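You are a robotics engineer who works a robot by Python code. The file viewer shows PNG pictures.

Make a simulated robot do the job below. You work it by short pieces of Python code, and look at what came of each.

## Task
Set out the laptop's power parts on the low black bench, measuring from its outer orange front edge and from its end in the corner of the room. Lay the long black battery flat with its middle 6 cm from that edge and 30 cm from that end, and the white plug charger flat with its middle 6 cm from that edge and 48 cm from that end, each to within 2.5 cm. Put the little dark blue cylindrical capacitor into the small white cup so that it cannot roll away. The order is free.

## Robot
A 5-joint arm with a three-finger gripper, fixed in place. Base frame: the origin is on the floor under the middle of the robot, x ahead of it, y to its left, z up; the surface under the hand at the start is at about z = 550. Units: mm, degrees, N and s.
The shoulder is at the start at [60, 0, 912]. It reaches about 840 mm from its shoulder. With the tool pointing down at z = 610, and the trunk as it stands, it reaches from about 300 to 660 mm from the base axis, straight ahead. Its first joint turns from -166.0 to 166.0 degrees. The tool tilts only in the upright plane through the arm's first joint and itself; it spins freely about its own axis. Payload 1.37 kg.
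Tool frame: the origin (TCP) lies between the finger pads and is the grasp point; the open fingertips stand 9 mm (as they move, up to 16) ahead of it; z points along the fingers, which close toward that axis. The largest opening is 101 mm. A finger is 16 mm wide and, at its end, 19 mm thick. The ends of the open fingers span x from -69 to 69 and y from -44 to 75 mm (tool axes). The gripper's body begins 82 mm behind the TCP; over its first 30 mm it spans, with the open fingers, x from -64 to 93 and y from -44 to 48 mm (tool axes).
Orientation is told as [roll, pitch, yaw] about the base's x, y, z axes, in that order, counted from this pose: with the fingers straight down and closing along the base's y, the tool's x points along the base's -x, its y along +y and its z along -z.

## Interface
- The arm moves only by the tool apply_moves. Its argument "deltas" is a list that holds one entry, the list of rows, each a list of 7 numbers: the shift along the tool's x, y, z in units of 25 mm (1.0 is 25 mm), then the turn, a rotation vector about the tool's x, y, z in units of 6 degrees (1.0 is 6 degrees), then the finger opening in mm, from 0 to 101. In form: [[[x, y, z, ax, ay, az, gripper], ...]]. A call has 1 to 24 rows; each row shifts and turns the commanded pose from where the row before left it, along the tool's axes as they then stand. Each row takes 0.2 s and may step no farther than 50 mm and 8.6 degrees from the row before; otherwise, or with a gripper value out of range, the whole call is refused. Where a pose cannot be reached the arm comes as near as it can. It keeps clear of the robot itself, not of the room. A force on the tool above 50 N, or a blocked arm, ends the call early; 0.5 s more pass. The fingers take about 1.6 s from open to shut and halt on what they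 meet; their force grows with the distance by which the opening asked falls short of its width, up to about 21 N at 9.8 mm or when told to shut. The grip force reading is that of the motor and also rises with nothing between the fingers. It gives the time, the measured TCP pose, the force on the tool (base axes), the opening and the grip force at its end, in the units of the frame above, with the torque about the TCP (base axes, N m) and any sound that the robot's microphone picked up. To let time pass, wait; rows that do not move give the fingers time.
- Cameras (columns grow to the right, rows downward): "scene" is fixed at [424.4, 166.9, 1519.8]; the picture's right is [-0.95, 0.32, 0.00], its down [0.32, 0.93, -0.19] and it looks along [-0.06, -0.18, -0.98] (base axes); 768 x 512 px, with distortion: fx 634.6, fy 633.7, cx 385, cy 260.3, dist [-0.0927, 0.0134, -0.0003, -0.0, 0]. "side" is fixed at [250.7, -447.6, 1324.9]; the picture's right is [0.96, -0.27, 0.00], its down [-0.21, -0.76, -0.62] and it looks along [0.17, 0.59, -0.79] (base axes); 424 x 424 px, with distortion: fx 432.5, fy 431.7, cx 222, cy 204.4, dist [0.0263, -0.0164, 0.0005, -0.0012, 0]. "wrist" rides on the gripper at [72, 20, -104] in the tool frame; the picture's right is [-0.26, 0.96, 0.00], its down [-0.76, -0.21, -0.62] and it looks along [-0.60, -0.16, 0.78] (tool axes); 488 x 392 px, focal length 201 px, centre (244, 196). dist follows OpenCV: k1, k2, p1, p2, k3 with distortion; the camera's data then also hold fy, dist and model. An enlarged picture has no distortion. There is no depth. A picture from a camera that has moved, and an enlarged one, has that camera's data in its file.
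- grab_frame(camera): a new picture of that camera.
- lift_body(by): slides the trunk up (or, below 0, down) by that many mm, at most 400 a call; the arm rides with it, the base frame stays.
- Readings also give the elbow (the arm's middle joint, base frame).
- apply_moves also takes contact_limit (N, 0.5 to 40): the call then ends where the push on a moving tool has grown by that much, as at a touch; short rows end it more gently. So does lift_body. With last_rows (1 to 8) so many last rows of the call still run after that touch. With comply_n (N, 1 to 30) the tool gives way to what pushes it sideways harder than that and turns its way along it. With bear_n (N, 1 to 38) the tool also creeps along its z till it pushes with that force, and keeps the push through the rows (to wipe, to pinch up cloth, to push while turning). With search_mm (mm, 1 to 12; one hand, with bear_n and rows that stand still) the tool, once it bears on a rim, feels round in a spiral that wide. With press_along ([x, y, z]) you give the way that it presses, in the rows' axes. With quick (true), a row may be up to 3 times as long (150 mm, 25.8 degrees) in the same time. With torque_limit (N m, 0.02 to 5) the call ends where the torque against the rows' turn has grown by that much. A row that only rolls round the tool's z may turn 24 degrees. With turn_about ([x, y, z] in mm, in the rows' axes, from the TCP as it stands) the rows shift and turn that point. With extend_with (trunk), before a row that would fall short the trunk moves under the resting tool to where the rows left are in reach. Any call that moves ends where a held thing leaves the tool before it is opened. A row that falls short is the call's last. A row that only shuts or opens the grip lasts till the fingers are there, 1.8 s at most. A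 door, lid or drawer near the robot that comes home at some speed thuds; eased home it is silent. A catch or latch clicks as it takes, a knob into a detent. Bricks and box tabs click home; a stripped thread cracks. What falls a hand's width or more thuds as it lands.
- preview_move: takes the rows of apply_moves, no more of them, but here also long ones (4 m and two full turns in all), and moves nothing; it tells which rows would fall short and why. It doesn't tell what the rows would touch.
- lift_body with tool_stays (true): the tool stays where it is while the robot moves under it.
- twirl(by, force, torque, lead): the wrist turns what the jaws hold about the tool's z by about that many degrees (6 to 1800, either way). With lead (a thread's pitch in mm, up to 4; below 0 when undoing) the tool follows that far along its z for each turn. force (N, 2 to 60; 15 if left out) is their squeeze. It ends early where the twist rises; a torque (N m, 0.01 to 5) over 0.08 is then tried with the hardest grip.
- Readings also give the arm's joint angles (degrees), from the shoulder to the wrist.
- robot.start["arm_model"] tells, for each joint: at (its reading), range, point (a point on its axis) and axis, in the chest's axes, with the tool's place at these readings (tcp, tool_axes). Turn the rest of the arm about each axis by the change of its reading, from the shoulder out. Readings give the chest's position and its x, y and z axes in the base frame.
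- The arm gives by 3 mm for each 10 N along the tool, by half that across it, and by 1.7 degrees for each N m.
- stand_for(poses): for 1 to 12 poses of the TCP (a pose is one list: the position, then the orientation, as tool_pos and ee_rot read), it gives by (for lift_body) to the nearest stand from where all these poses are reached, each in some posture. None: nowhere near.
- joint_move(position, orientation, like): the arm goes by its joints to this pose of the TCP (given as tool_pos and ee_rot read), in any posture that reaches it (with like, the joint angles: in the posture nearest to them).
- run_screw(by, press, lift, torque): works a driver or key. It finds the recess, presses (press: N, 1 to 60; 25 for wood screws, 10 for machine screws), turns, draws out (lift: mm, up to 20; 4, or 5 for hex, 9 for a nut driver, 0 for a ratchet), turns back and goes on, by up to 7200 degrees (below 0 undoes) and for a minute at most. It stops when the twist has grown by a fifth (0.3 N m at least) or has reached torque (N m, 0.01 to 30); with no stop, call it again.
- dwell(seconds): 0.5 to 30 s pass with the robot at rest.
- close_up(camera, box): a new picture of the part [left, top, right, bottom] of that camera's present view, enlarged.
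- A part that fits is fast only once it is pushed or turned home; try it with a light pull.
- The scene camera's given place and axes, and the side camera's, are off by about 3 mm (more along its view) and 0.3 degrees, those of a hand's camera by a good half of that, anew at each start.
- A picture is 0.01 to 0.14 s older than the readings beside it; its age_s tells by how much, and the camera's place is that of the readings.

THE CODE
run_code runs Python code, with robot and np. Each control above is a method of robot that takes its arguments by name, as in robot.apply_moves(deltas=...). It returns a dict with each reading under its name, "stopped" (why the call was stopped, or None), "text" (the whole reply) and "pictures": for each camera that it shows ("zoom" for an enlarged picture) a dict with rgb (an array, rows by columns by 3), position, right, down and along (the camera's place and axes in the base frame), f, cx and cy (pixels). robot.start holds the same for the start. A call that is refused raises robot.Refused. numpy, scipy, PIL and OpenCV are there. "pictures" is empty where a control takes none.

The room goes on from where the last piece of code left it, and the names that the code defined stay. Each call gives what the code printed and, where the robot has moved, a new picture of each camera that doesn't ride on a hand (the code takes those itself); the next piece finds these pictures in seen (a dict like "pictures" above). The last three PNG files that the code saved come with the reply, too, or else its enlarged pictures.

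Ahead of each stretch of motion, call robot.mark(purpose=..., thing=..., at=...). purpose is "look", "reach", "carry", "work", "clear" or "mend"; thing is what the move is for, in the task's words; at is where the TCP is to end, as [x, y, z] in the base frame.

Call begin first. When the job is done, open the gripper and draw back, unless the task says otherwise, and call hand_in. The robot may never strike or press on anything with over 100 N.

Request:
begin()

```text
The code runs in /workdir/runs/start0.
time: 0.0
tool_pos: [434.8, -20.5, 866.3]
ee_rot: [0.0, 0.0, -0.1]
contact_force: [0.5, -0.3, -1.4]
torque: [0.01, 0.02, 0.0]
finger_gap: 98.4
gripper_force: 0.1
joint angles: [3.2, 18.2, 0.0, 106.3, 0.0, 55.5, -3.2]
elbow: [195.2, -7.3, 1224.5]
trunk travel left (down, up): [-311.0, 279.0]
chest position: [0.4, 1.2, 912.5]
chest axes: [[1.0, 0.0004, 0.0002], [-0.0004, 1.0, -0.0007], [-0.0002, 0.0007, 1.0]]
at 0 s; pictures: scene, side
```

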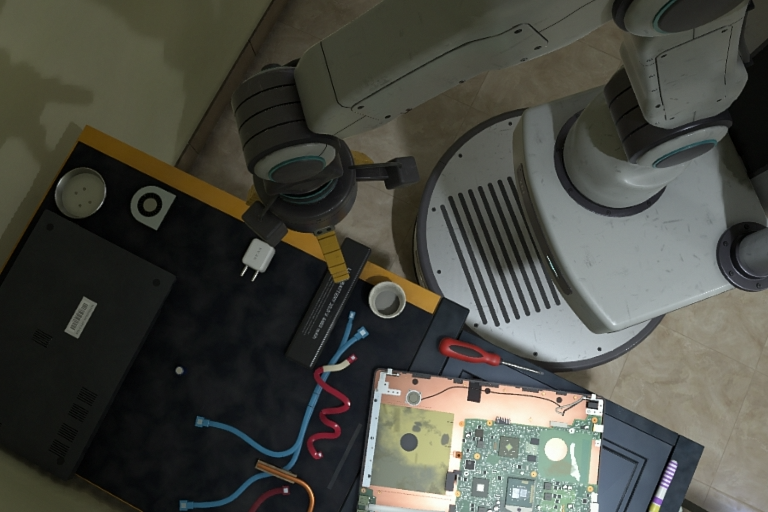

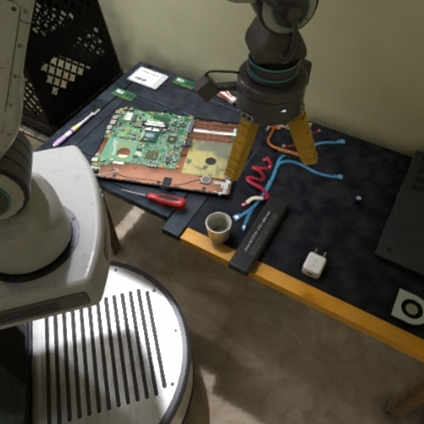

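```python
from PIL import Image
import cv2, json
s=robot.start
print(s.keys())
for k,v in s.items():
    if k not in('pictures','text'): print(k,v)
for k,p in s['pictures'].items():
    print(k,{a:b for a,b in p.items() if a!='rgb'})
def save(p,name,sc=1):
    im=Image.fromarray(np.asarray(p['rgb']).astype(np.uint8))
    if sc!=1: im=im.resize((int(im.width*sc),int(im.height*sc)),Image.LANCZOS)
    im.save(name)
r=robot.grab_frame(camera='wrist')
print(r.keys(), r['pictures'].keys())
w0=r['pictures']['wrist']
print({a:b for a,b in w0.items() if a!='rgb'})
save(w0,'w0.png',2)
save(s['pictures']['scene'],'sc.png',2)
save(s['pictures']['side'],'si.png',2.5)
```

```text
dict_keys(['stopped', 'text', 'time', 'tool_pos', 'ee_rot', 'contact_force', 'torque', 'finger_gap', 'gripper_force', 'joint angles', 'elbow', 'trunk travel left (down, up)', 'chest position', 'chest axes', 'pictures', 'arm_model'])
stopped None
time 0.0
tool_pos [434.8, -20.5, 866.3]
ee_rot [0.0, 0.0, -0.1]
contact_force [0.5, -0.3, -1.4]
torque [0.01, 0.02, 0.0]
finger_gap 98.4
gripper_force 0.1
joint angles [3.2, 18.2, 0.0, 106.3, 0.0, 55.5, -3.2]
elbow [195.2, -7.3, 1224.5]
trunk travel left (down, up) [-311.0, 279.0]
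chest position [0.4, 1.2, 912.5]
chest axes [[1.0, 0.0004, 0.0002], [-0.0004, 1.0, -0.0007], [-0.0002, 0.0007, 1.0]]
arm_model {'at': [3.18, 18.17, 0.0, 106.34, 0.0, 55.49, -3.2], 'range': [[-164.0, 164.0], [-84.0, 118.0], [0.0, 0.0], [2.0, 147.0], [0.0, 0.0], [-115.0, 115.0], [-172.0, 172.0]], 'point': [[60.1, -0.5, -156.3], [60.2, -0.6, 0.1], [91.7, -2.4, 96.3], [198.6, -8.5, 310.0], [287.7, -13.4, 291.1], [435.0, -21.5, 189.7], [435.0, -21.5, 119.7]], 'axis': [[-0.0002, 0.0007, -1.0], [0.0555, 0.9985, 0.0006], [0.0, 0.0, 0.0], [0.0555, 0.9985, 0.0006], [0.0, 0.0, 0.0], [0.0555, 0.9985, 0.0006], [-0.0001, 0.0006, -1.0]], 'slides': [False, False, False, False, False, False, False], 'tcp': [434.9, -21.4, -45.2], 'tool_axes': [[-1.0, -0.0004, 0.0001], [-0.0004, 1.0, 0.0006], [-0.0001, 0.0006, -1.0]]}
scene {'position': array([ 424.4,  166.9, 1519.8]), 'right': array([-0.9464,  0.323 ,  0.    ]), 'down': array([ 0.3173,  0.9297, -0.1872]), 'along': array([-0.0605, -0.1772, -0.9823]), 'f': 634.6, 'cx': 385.0, 'cy': 260.3, 'fy': 633.7, 'dist': array([-0.0927,  0.0134, -0.0003, -0.    ,  0.    ]), 'model': 'radial', 'age_s': 0.075}
wrist {'position': array([ 3.624e+02, -6.000e-01,  9.722e+02]), 'right': array([2.631e-01, 9.648e-01, 3.000e-04]), 'down': array([ 0.7559, -0.2063,  0.6213]), 'along': array([ 0.5995, -0.1633, -0.7836]), 'f': 200.9, 'cx': 244.0, 'cy': 196.0, 'age_s': 0.021}
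side {'position': array([ 250.7, -447.6, 1324.9]), 'right': array([ 0.9629, -0.2697,  0.    ]), 'down': array([-0.2121, -0.7571, -0.618 ]), 'along': array([ 0.1667,  0.595 , -0.7862]), 'f': 432.5, 'cx': 222.0, 'cy': 204.4, 'fy': 431.7, 'dist': array([ 0.0263, -0.0164,  0.0005, -0.0012,  0.    ]), 'model': 'radial', 'age_s': 0.046}
dict_keys(['stopped', 'text', 'taken', 'pictures']) dict_keys(['wrist'])
{'position': array([ 3.624e+02, -6.000e-01,  9.722e+02]), 'right': array([2.631e-01, 9.648e-01, 3.000e-04]), 'down': array([ 0.7559, -0.2063,  0.6213]), 'along': array([ 0.5995, -0.1633, -0.7836]), 'f': 200.9, 'cx': 244.0, 'cy': 196.0, 'age_s': 0.021}
at 0 s; pictures: w0.png, sc.png, si.png
```

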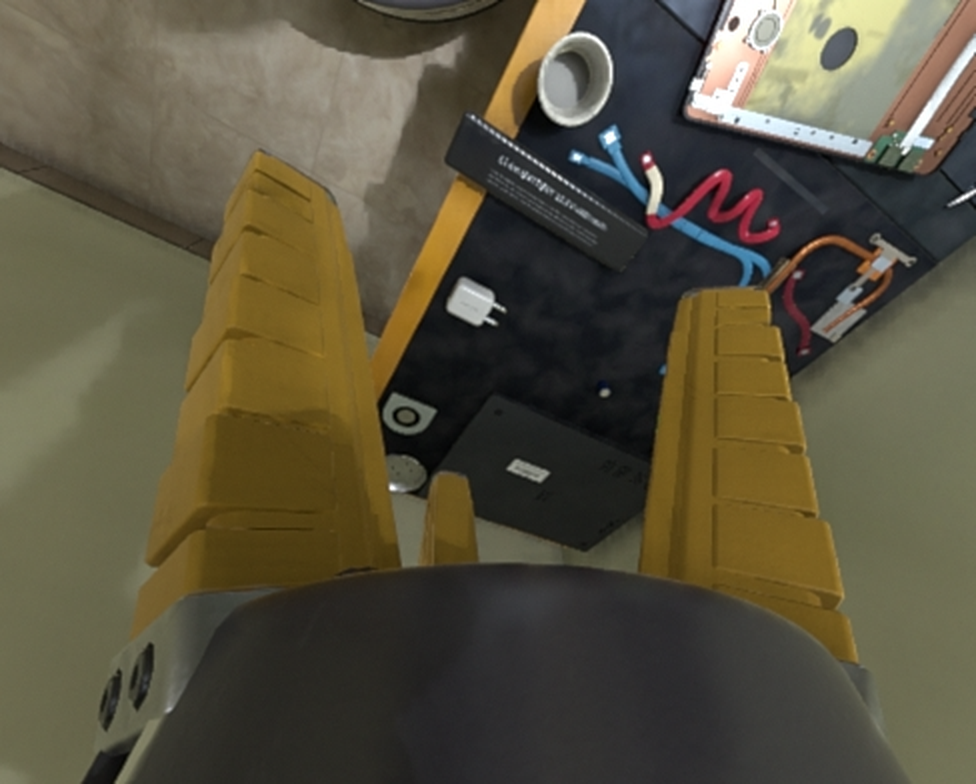

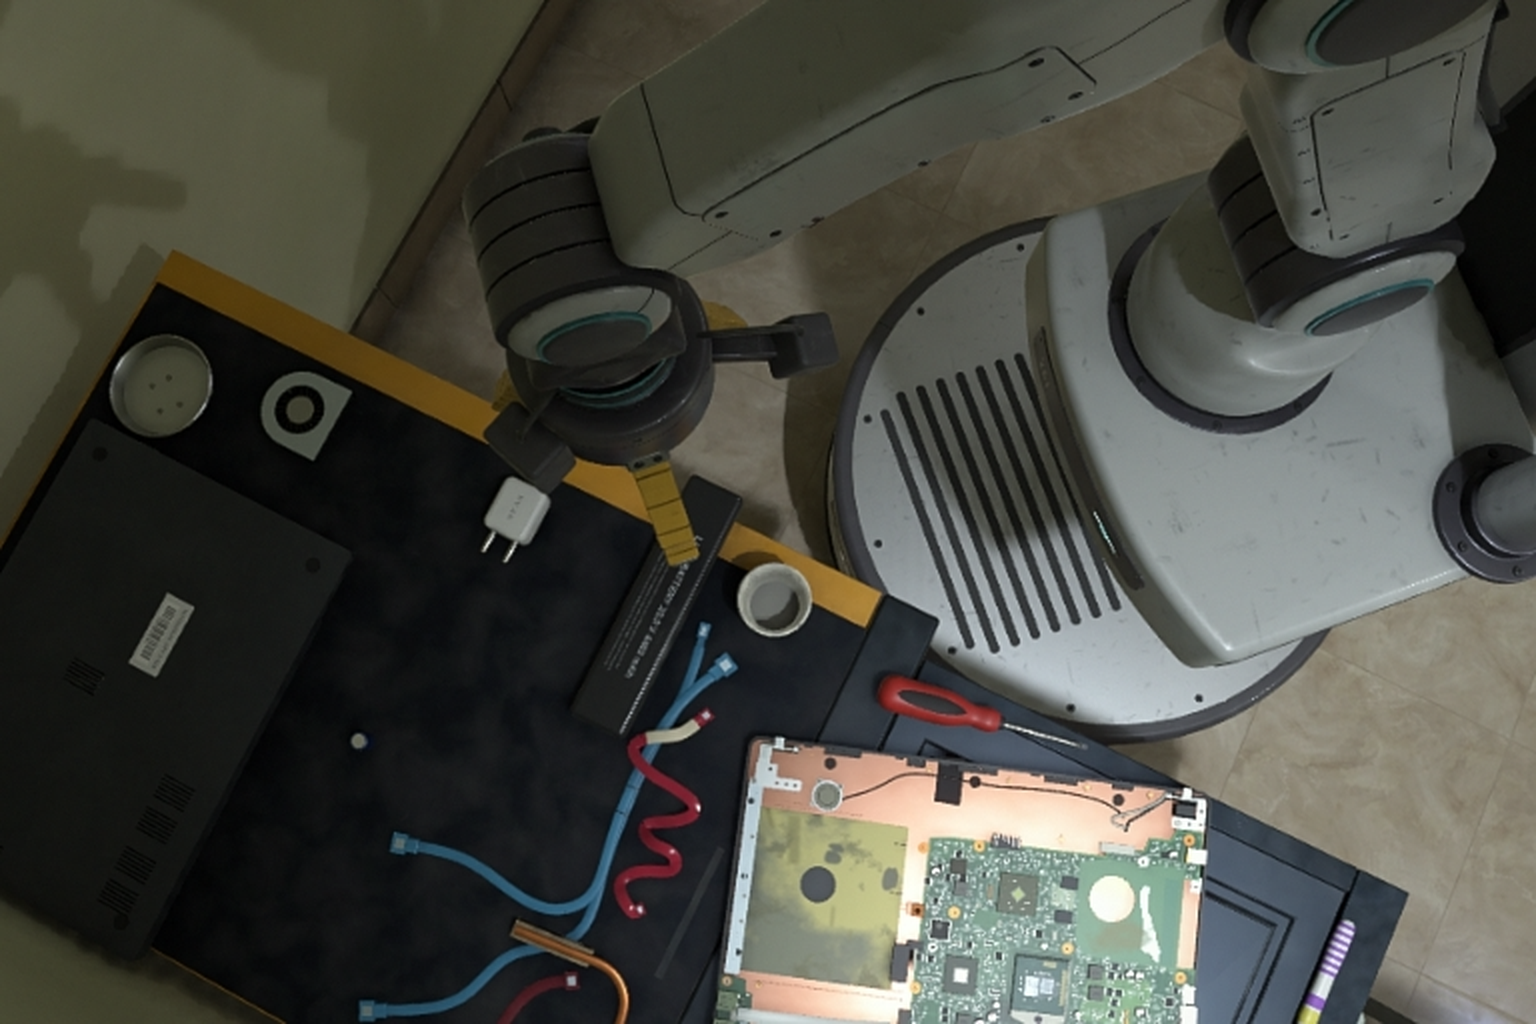

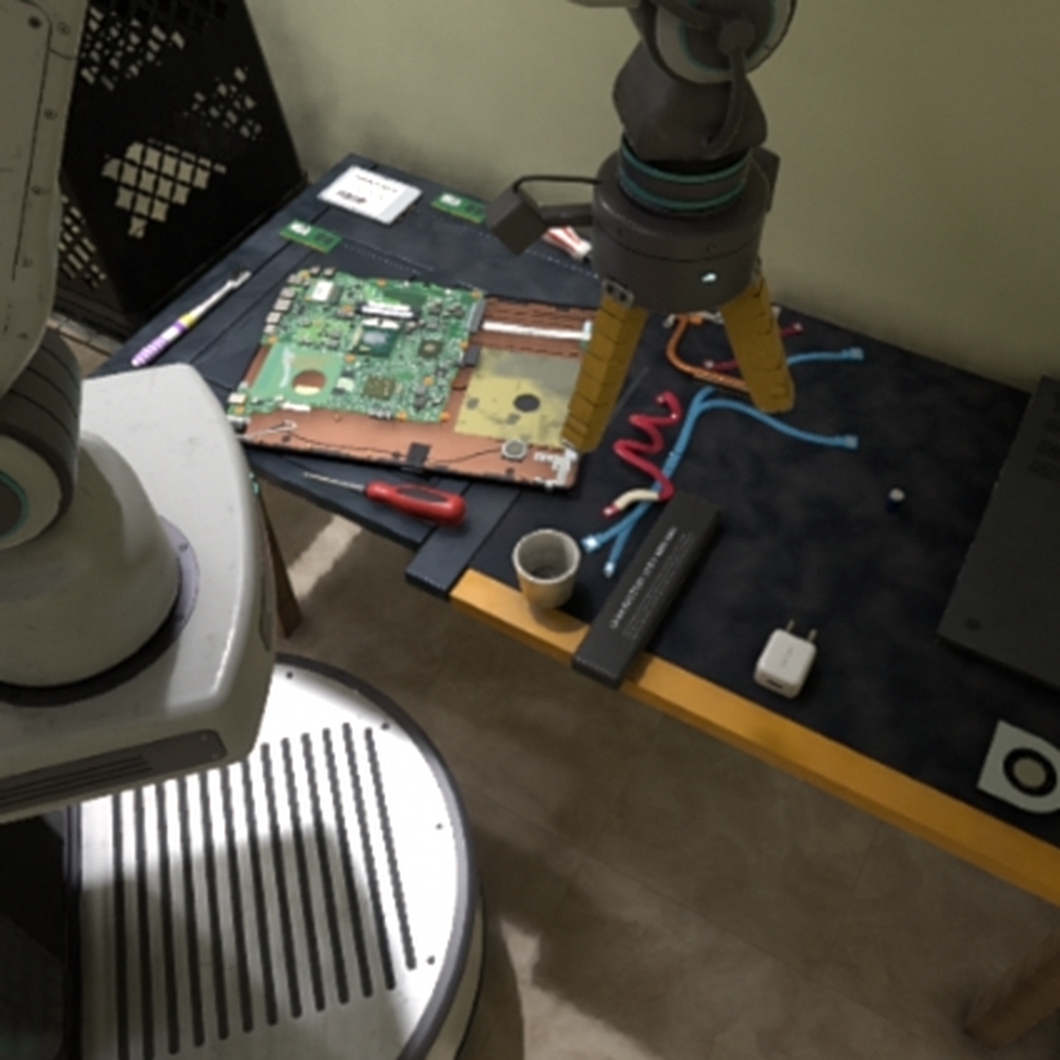

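```python
Z={}
def cu(cam,box,name,gam=None,sc=1):
    r=robot.close_up(camera=cam,box=box)
    p=r['pictures']['zoom']; Z[name]=p
    a=np.asarray(p['rgb']).astype(float)
    if gam: a=255*(a/255)**gam
    im=Image.fromarray(a.astype(np.uint8))
    if sc!=1: im=im.resize((int(im.width*sc),int(im.height*sc)),Image.LANCZOS)
    im.save(name+'.png')
    print(name,a.shape,{k:v for k,v in p.items() if k!='rgb'})
    return p
cu('scene',[260,220,420,380],'sc_bat',0.6)
cu('scene',[210,220,306,300],'sc_chg',0.6)
cu('scene',[0,100,200,300],'sc_corner',0.6)
```

```text
sc_bat (512, 768, 3) {'position': array([ 424.4,  166.9, 1519.8]), 'right': array([-0.9464,  0.323 ,  0.    ]), 'down': array([ 0.3173,  0.9297, -0.1872]), 'along': array([-0.0605, -0.1772, -0.9823]), 'f': 2014.2, 'cx': 528.0, 'cy': 128.6, 'age_s': 0.075}
sc_chg (512, 768, 3) {'position': array([ 424.4,  166.9, 1519.8]), 'right': array([-0.9464,  0.323 ,  0.    ]), 'down': array([ 0.3173,  0.9297, -0.1872]), 'along': array([-0.0605, -0.1772, -0.9823]), 'f': 4024.2, 'cx': 1193.8, 'cy': 257.5, 'age_s': 0.075}
sc_corner (512, 768, 3) {'position': array([ 424.4,  166.9, 1519.8]), 'right': array([-0.9464,  0.323 ,  0.    ]), 'down': array([ 0.3173,  0.9297, -0.1872]), 'along': array([-0.0605, -0.1772, -0.9823]), 'f': 1558.6, 'cx': 1012.5, 'cy': 410.5, 'age_s': 0.075}
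at 0 s; pictures: sc_bat.png, sc_chg.png, sc_corner.png
```

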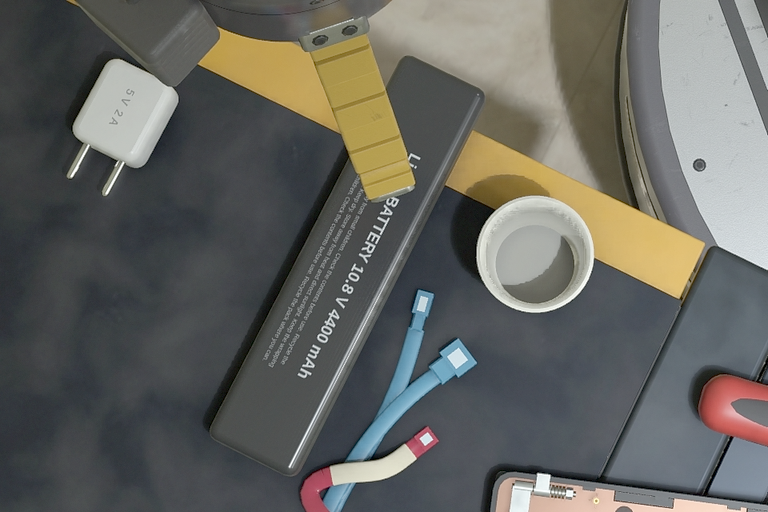

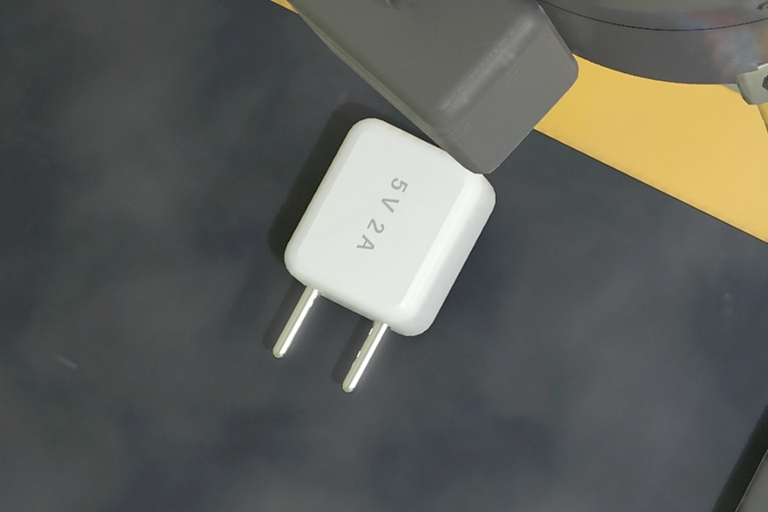

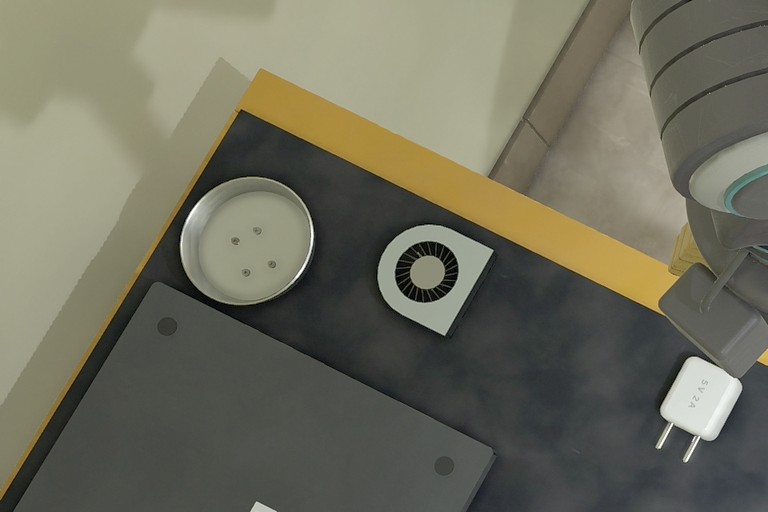

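```python
cu('side',[190,185,300,295],'si_bat',0.6,2)
cu('side',[280,225,352,297],'si_chg',0.6,2)
cu('side',[323,163,395,235],'si_cap',0.6,2)
```

```text
si_bat (424, 424, 3) {'position': array([ 250.7, -447.6, 1324.9]), 'right': array([ 0.9629, -0.2697,  0.    ]), 'down': array([-0.2121, -0.7571, -0.618 ]), 'along': array([ 0.1667,  0.595 , -0.7862]), 'f': 1666.4, 'cx': 123.2, 'cy': 74.7, 'age_s': 0.046}
si_chg (424, 424, 3) {'position': array([ 250.7, -447.6, 1324.9]), 'right': array([ 0.9629, -0.2697,  0.    ]), 'down': array([-0.2121, -0.7571, -0.618 ]), 'along': array([ 0.1667,  0.595 , -0.7862]), 'f': 2545.1, 'cx': -340.3, 'cy': -121.3, 'age_s': 0.046}
si_cap (424, 424, 3) {'position': array([ 250.7, -447.6, 1324.9]), 'right': array([ 0.9629, -0.2697,  0.    ]), 'down': array([-0.2121, -0.7571, -0.618 ]), 'along': array([ 0.1667,  0.595 , -0.7862]), 'f': 2545.1, 'cx': -592.7, 'cy': 243.7, 'age_s': 0.046}
at 0 s; pictures: si_bat.png, si_chg.png, si_cap.png
```

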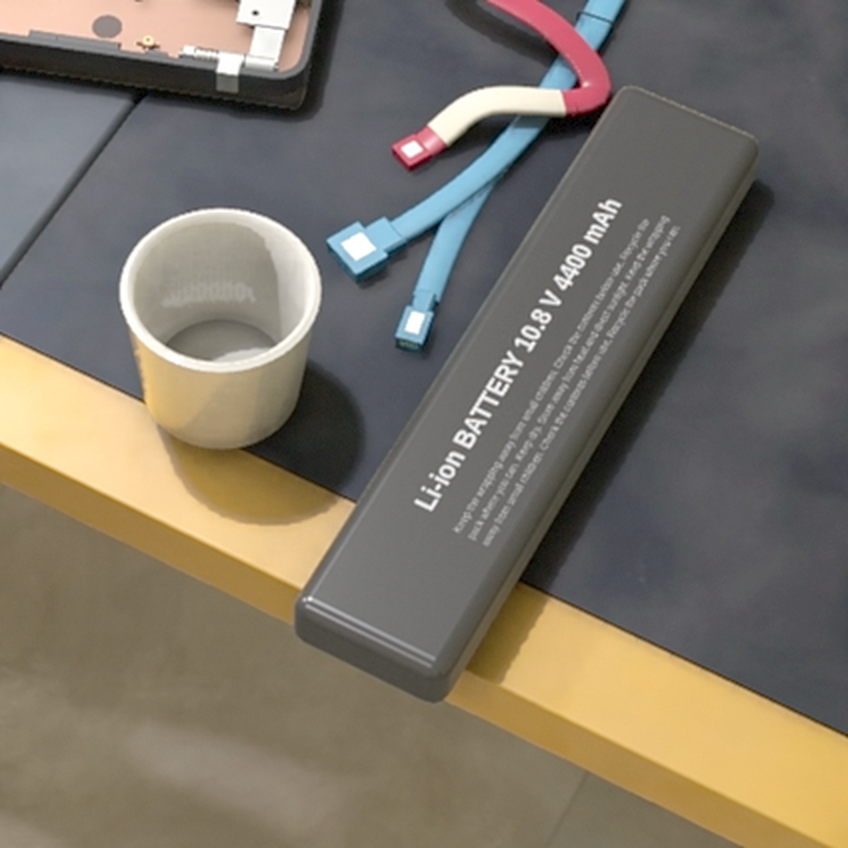

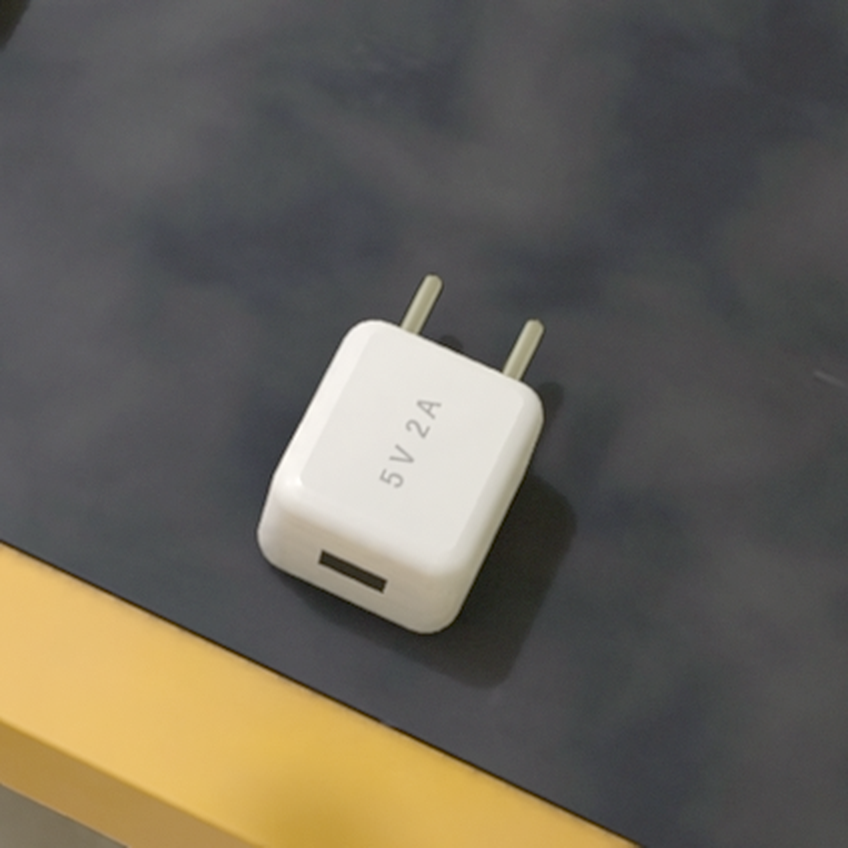

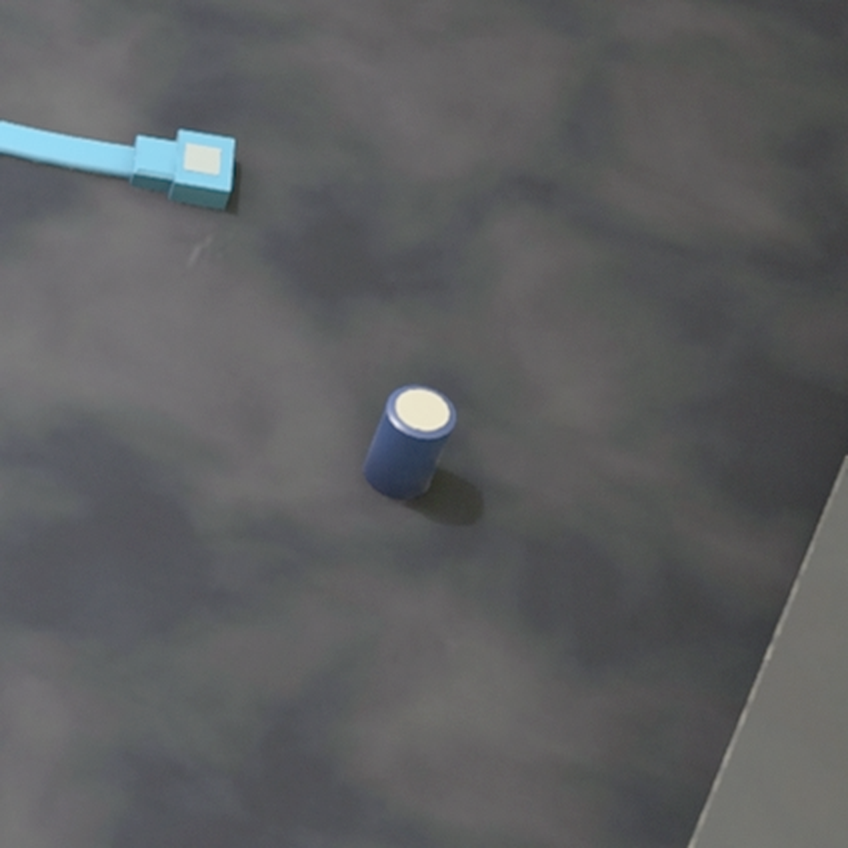

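```python
cu('scene',[150,345,210,395],'sc_cap',0.6)
cu('wrist',[210,5,350,145],'w_bat',0.6,2)
cu('wrist',[270,165,335,225],'w_cap',0.6,2)
```

```text
sc_cap (512, 768, 3) {'position': array([ 424.4,  166.9, 1519.8]), 'right': array([-0.9464,  0.323 ,  0.    ]), 'down': array([ 0.3173,  0.9297, -0.1872]), 'along': array([-0.0605, -0.1772, -0.9823]), 'f': 6283.6, 'cx': 2441.7, 'cy': -847.2, 'age_s': 0.075}
w_bat (392, 488, 3) {'position': array([ 3.624e+02, -6.000e-01,  9.722e+02]), 'right': array([2.631e-01, 9.648e-01, 3.000e-04]), 'down': array([ 0.7559, -0.2063,  0.6213]), 'along': array([ 0.5995, -0.1633, -0.7836]), 'f': 562.6, 'cx': 143.2, 'cy': 534.8, 'age_s': 0.021}
w_cap (392, 488, 3) {'position': array([ 3.624e+02, -6.000e-01,  9.722e+02]), 'right': array([2.631e-01, 9.648e-01, 3.000e-04]), 'down': array([ 0.7559, -0.2063,  0.6213]), 'along': array([ 0.5995, -0.1633, -0.7836]), 'f': 1312.7, 'cx': -138.2, 'cy': 202.5, 'age_s': 0.021}
at 0 s; pictures: sc_cap.png, w_bat.png, w_cap.png
```

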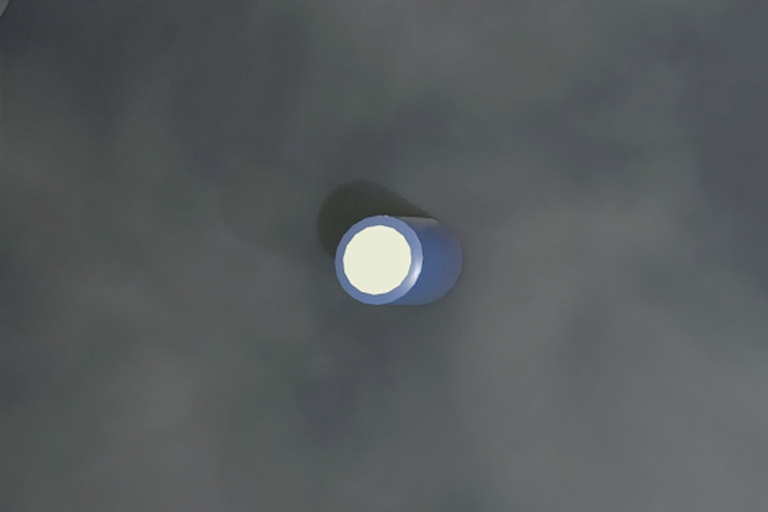

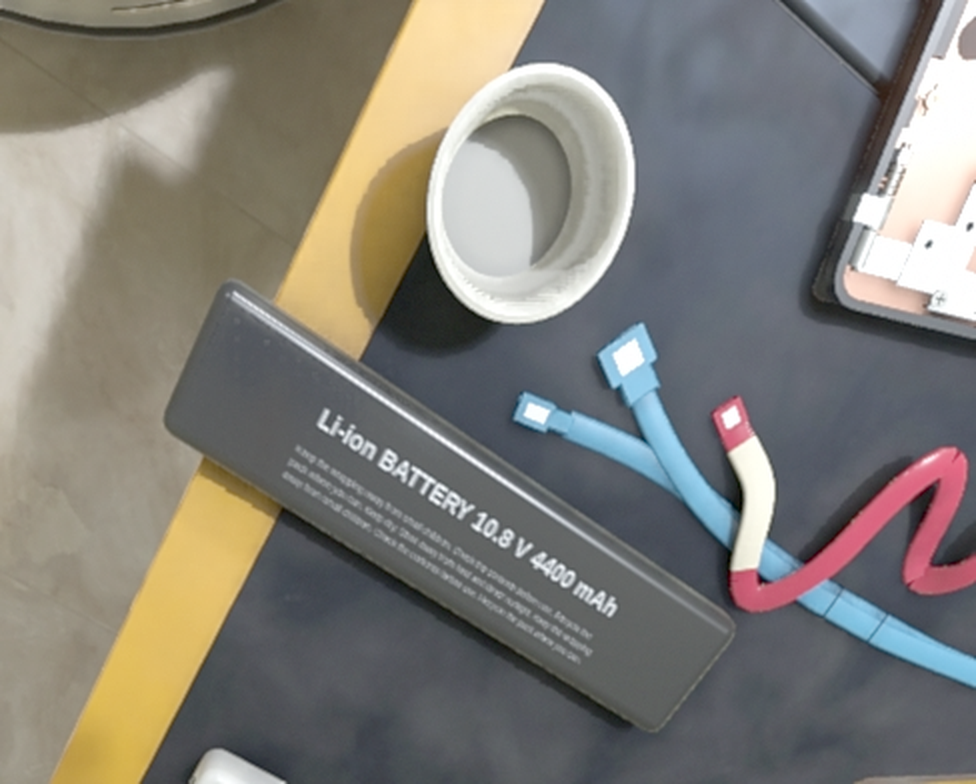

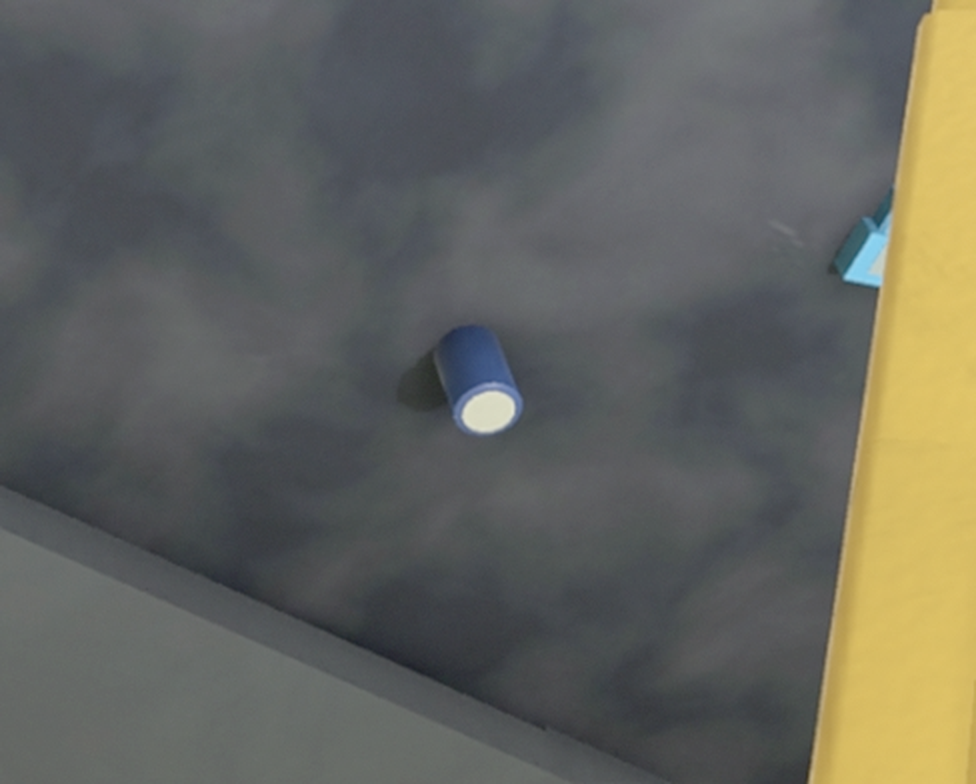

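```python
np.set_printoptions(precision=1,suppress=True)
def ray(p,u,v,sc=1):
    if sc!=1: u=(u+.5)/sc-.5; v=(v+.5)/sc-.5
    fy=p.get('fy',p['f'])
    if p.get('dist') is not None:
        K=np.array([[p['f'],0,p['cx']],[0,fy,p['cy']],[0,0,1]])
        x,y=cv2.undistortPoints(np.array([[[u,v]]],float),K,np.array(p['dist'],float))[0,0]
    else: x=(u-p['cx'])/p['f']; y=(v-p['cy'])/fy
    d=np.array(p['along'])+x*np.array(p['right'])+y*np.array(p['down'])
    return np.array(p['position'],float),d/np.linalg.norm(d)
def onz(r,z):
    o,d=r; return o+d*(z-o[2])/d[2]
def tri(*rs):
    A=np.zeros((3,3));b=np.zeros(3)
    for o,d in rs:
        M=np.eye(3)-np.outer(d,d);A+=M;b+=M@o
    x=np.linalg.solve(A,b)
    return x,[round(float(np.linalg.norm(np.cross(x-o,d))),1) for o,d in rs]
def proj(p,X,sc=1):
    d=np.array(X,float)-np.array(p['position'])
    x=d@np.array(p['right'])/(d@np.array(p['along'])); y=d@np.array(p['down'])/(d@np.array(p['along']))
    if p.get('dist') is not None:
        k1,k2,p1,p2,k3=p['dist']; r2=x*x+y*y; g=1+k1*r2+k2*r2*r2
        x,y=x*g+2*p1*x*y+p2*(r2+2*x*x), y*g+p1*(r2+2*y*y)+2*p2*x*y
    u=p['cx']+p['f']*x; v=p['cy']+p.get('fy',p['f'])*y
    return np.array([(u+.5)*sc-.5,(v+.5)*sc-.5])
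R=lambda n,u,v,sc=1: ray(Z[n],u,v,sc)
print('cap top',tri(R('sc_cap',377,260),R('si_cap',422,410,2),R('w_cap',488,411,2)))
print('cap top',tri(R('sc_cap',377,260),R('si_cap',422,410,2)))
print('cap bottom',tri(R('sc_cap',419,261),R('si_cap',398,471,2),R('w_cap',467,350,2)))
print('conn1',tri(R('sc_bat',422,303),R('si_bat',415,321,2),R('w_bat',537,411,2)))
print('conn2',tri(R('sc_bat',457,358),R('si_bat',358,246,2),R('w_bat',627,356,2)))
print('conn3',tri(R('sc_bat',426,438),R('si_bat',412,149,2),R('w_bat',730,416,2)))
print('cup rim',tri(R('sc_bat',535,254),R('si_bat',220,290,2),R('w_bat',531,193,2)))
print('chg V',tri(R('sc_chg',390,206),R('si_chg',402,457,2)))
print('chg pin',tri(R('sc_chg',278,353),R('si_chg',535,326,2)),tri(R('sc_chg',348,387),R('si_chg',433,281,2)))
print('bat h',tri(R('sc_bat',304,375),R('si_bat',612,203,2),R('w_bat',612,609,2)))
print('bat L',tri(R('sc_bat',413,157),R('si_bat',428,506,2),R('w_bat',324,421,2)))
for z in (550,):
    print('corner',onz(R('sc_corner',261,68),z))
    for uv in [(490,179),(667,266)]: print('front',onz(R('sc_corner',*uv),z))
    for uv in [(475,131),(704,243)]: print('front',onz(R('sc_bat',*uv),z))
    for uv in [(0,445),(290,585),(470,672),(800,832)]: print('front si',onz(R('si_bat',*uv,2),z))
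    for uv in [(236,109),(0,490)]: print('end',onz(R('sc_corner',*uv),z))
    print('mat',onz(R('sc_corner',242,110),z),onz(R('sc_bat',681,299),z))
```

```text
cap top (array([709.3,  57.3, 573.1]), [1.9, 0.2, 2.1])
cap top (array([709. ,  55.9, 574.8]), [0.6, 0.6])
cap bottom (array([709.1,  57.3, 554.1]), [2.0, 0.4, 2.3])
conn1 (array([440.4,  59. , 562.3]), [1.2, 1.2, 2.1])
conn2 (array([432.8,  88.6, 561.6]), [0.7, 1.0, 1.5])
conn3 (array([458.5, 119.4, 559.8]), [0.7, 1.1, 1.7])
cup rim (array([383.5,  58.4, 599.4]), [1.0, 1.5, 2.2])
chg V (array([543.7, -76.5, 579.4]), [0.1, 0.1])
chg pin (array([580.6, -53.3, 569. ]), [0.3, 0.3]) (array([567.2, -40. , 569. ]), [0.2, 0.2])
bat h (array([503.1,  74.4, 575. ]), [0.9, 1.1, 1.7])
bat L (array([422.9,  -6.9, 574.2]), [1.4, 1.1, 2.0])
corner [ 760.4 -386.7  550. ]
front [ 637.4 -263.5  550. ]
front [ 544.9 -169.8  550. ]
front [389.6 -15.3 550. ]
front [302.1  73.  550. ]
front si [321.3  57.3 550. ]
front si [386.1  -7.2 550. ]
front si [424.4 -45.4 550. ]
front si [ 491.1 -112.   550. ]
end [ 782.8 -364.   550. ]
end [ 982.2 -165.2  550. ]
mat [ 779.2 -362.1  550. ] [321.9  95.  550. ]
at 0 s; pictures: none, as the robot has not moved
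```

```python
C0=np.array([759.5,-384.8]); 
U=np.array([302.1-760.4,73+386.7]);U/=np.linalg.norm(U); V=np.array([U[1],-U[0]])
print(U.round(4).tolist(),V.round(4).tolist())
def uv(X): d=np.array(X[:2])-C0; return np.array([d@U,d@V])
def xy(u,v): return C0+u*U+v*V
def ortho(p,z,ur,vr,s=3,gam=0.6,grid=20):
    us=np.arange(ur[0],ur[1],1/s); vs=np.arange(vr[0],vr[1],1/s)
    uu,vv=np.meshgrid(us,vs)
    X=np.dstack([C0[0]+uu*U[0]+vv*V[0],C0[1]+uu*U[1]+vv*V[1],np.full_like(uu,z)])
    m=proj(p,X)
    a=cv2.remap(np.asarray(p['rgb']).astype(np.uint8),m[0].astype(np.float32),m[1].astype(np.float32),cv2.INTER_CUBIC)
    a=(255*(a/255.)**gam).astype(np.uint8)
    if grid:
        b=a.copy()
        for u in range(int(np.ceil(ur[0]/grid))*grid,int(ur[1]),grid):
            x=int((u-ur[0])*s); cv2.line(b,(x,0),(x,a.shape[0]),(0,255,0),1)
        for v in range(int(np.ceil(vr[0]/grid))*grid,int(vr[1]),grid):
            y=int((v-vr[0])*s); cv2.line(b,(0,y),(a.shape[1],y),(0,255,0),1)
        a=cv2.addWeighted(a,.75,b,.25,0)
        for u in range(int(np.ceil(ur[0]/grid))*grid,int(ur[1]),grid): cv2.putText(a,str(u),(int((u-ur[0])*s)+2,12),0,.4,(255,0,0),1)
        for v in range(int(np.ceil(vr[0]/grid))*grid,int(vr[1]),grid): cv2.putText(a,str(v),(2,int((v-vr[0])*s)-2),0,.4,(255,0,0),1)
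    return a
Image.fromarray(ortho(Z['sc_bat'],565,(420,640),(-30,210),4)).save('o1.png')
cu('side',[190,50,330,190],'si_grip',0.6,2)
cu('scene',[225,140,425,290],'sc_grip',0.6,1.3)
```

```text
[-0.706, 0.7082] [0.7082, 0.706]
si_grip (424, 424, 3) {'position': array([ 250.7, -447.6, 1324.9]), 'right': array([ 1. , -0.3,  0. ]), 'down': array([-0.2, -0.8, -0.6]), 'along': array([ 0.2,  0.6, -0.8]), 'f': 1310.6, 'cx': 96.7, 'cy': 467.5, 'age_s': 0.046}
sc_grip (512, 768, 3) {'position': array([ 424.4,  166.9, 1519.8]), 'right': array([-0.9,  0.3,  0. ]), 'down': array([ 0.3,  0.9, -0.2]), 'along': array([-0.1, -0.2, -1. ]), 'f': 2144.4, 'cx': 588.9, 'cy': 410.6, 'age_s': 0.075}
at 0 s; pictures: o1.png, si_grip.png, sc_grip.png
```

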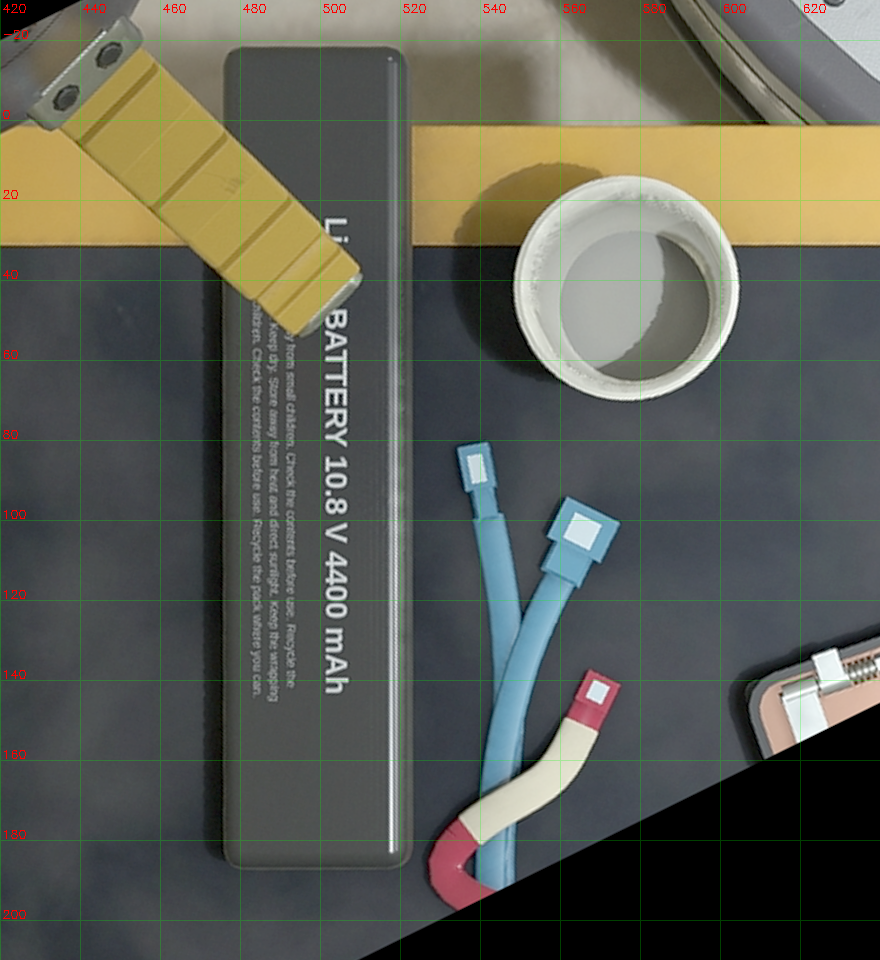

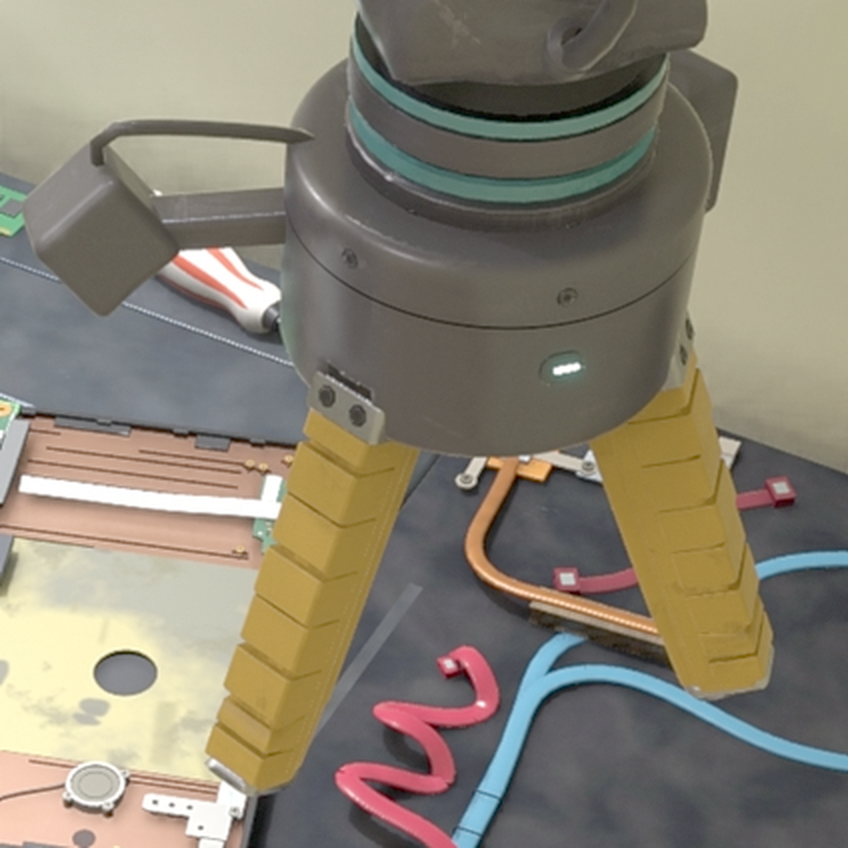

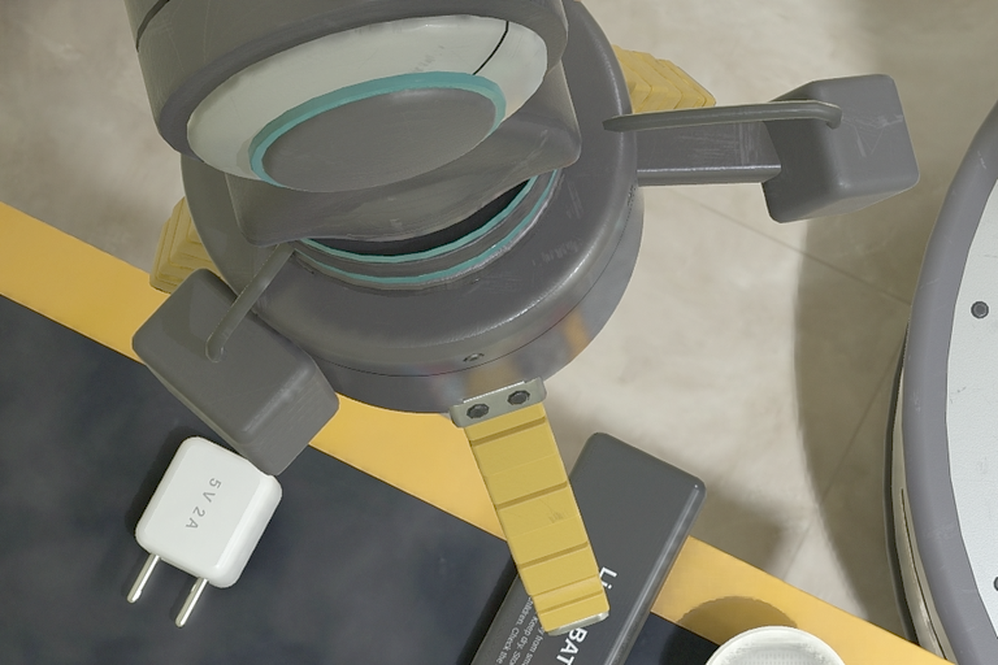

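```python
cu('wrist',[60,55,220,300],'w_f1',0.7,2)
cu('wrist',[300,125,440,340],'w_f2',0.7,2)
cu('side',[205,120,275,190],'si_f1',0.7,2)
```

```text
w_f1 (392, 488, 3) {'position': array([362.4,  -0.6, 972.2]), 'right': array([0.3, 1. , 0. ]), 'down': array([ 0.8, -0.2,  0.6]), 'along': array([ 0.6, -0.2, -0.8]), 'f': 321.5, 'cx': 390.4, 'cy': 225.6, 'age_s': 0.021}
w_f2 (392, 488, 3) {'position': array([362.4,  -0.6, 972.2]), 'right': array([0.3, 1. , 0. ]), 'down': array([ 0.8, -0.2,  0.6]), 'along': array([ 0.6, -0.2, -0.8]), 'f': 366.3, 'cx': 43.1, 'cy': 129.5, 'age_s': 0.021}
si_f1 (424, 424, 3) {'position': array([ 250.7, -447.6, 1324.9]), 'right': array([ 1. , -0.3,  0. ]), 'down': array([-0.2, -0.8, -0.6]), 'along': array([ 0.2,  0.6, -0.8]), 'f': 2615.0, 'cx': 103.1, 'cy': 510.9, 'age_s': 0.046}
at 0 s; pictures: w_f1.png, w_f2.png, si_f1.png
```

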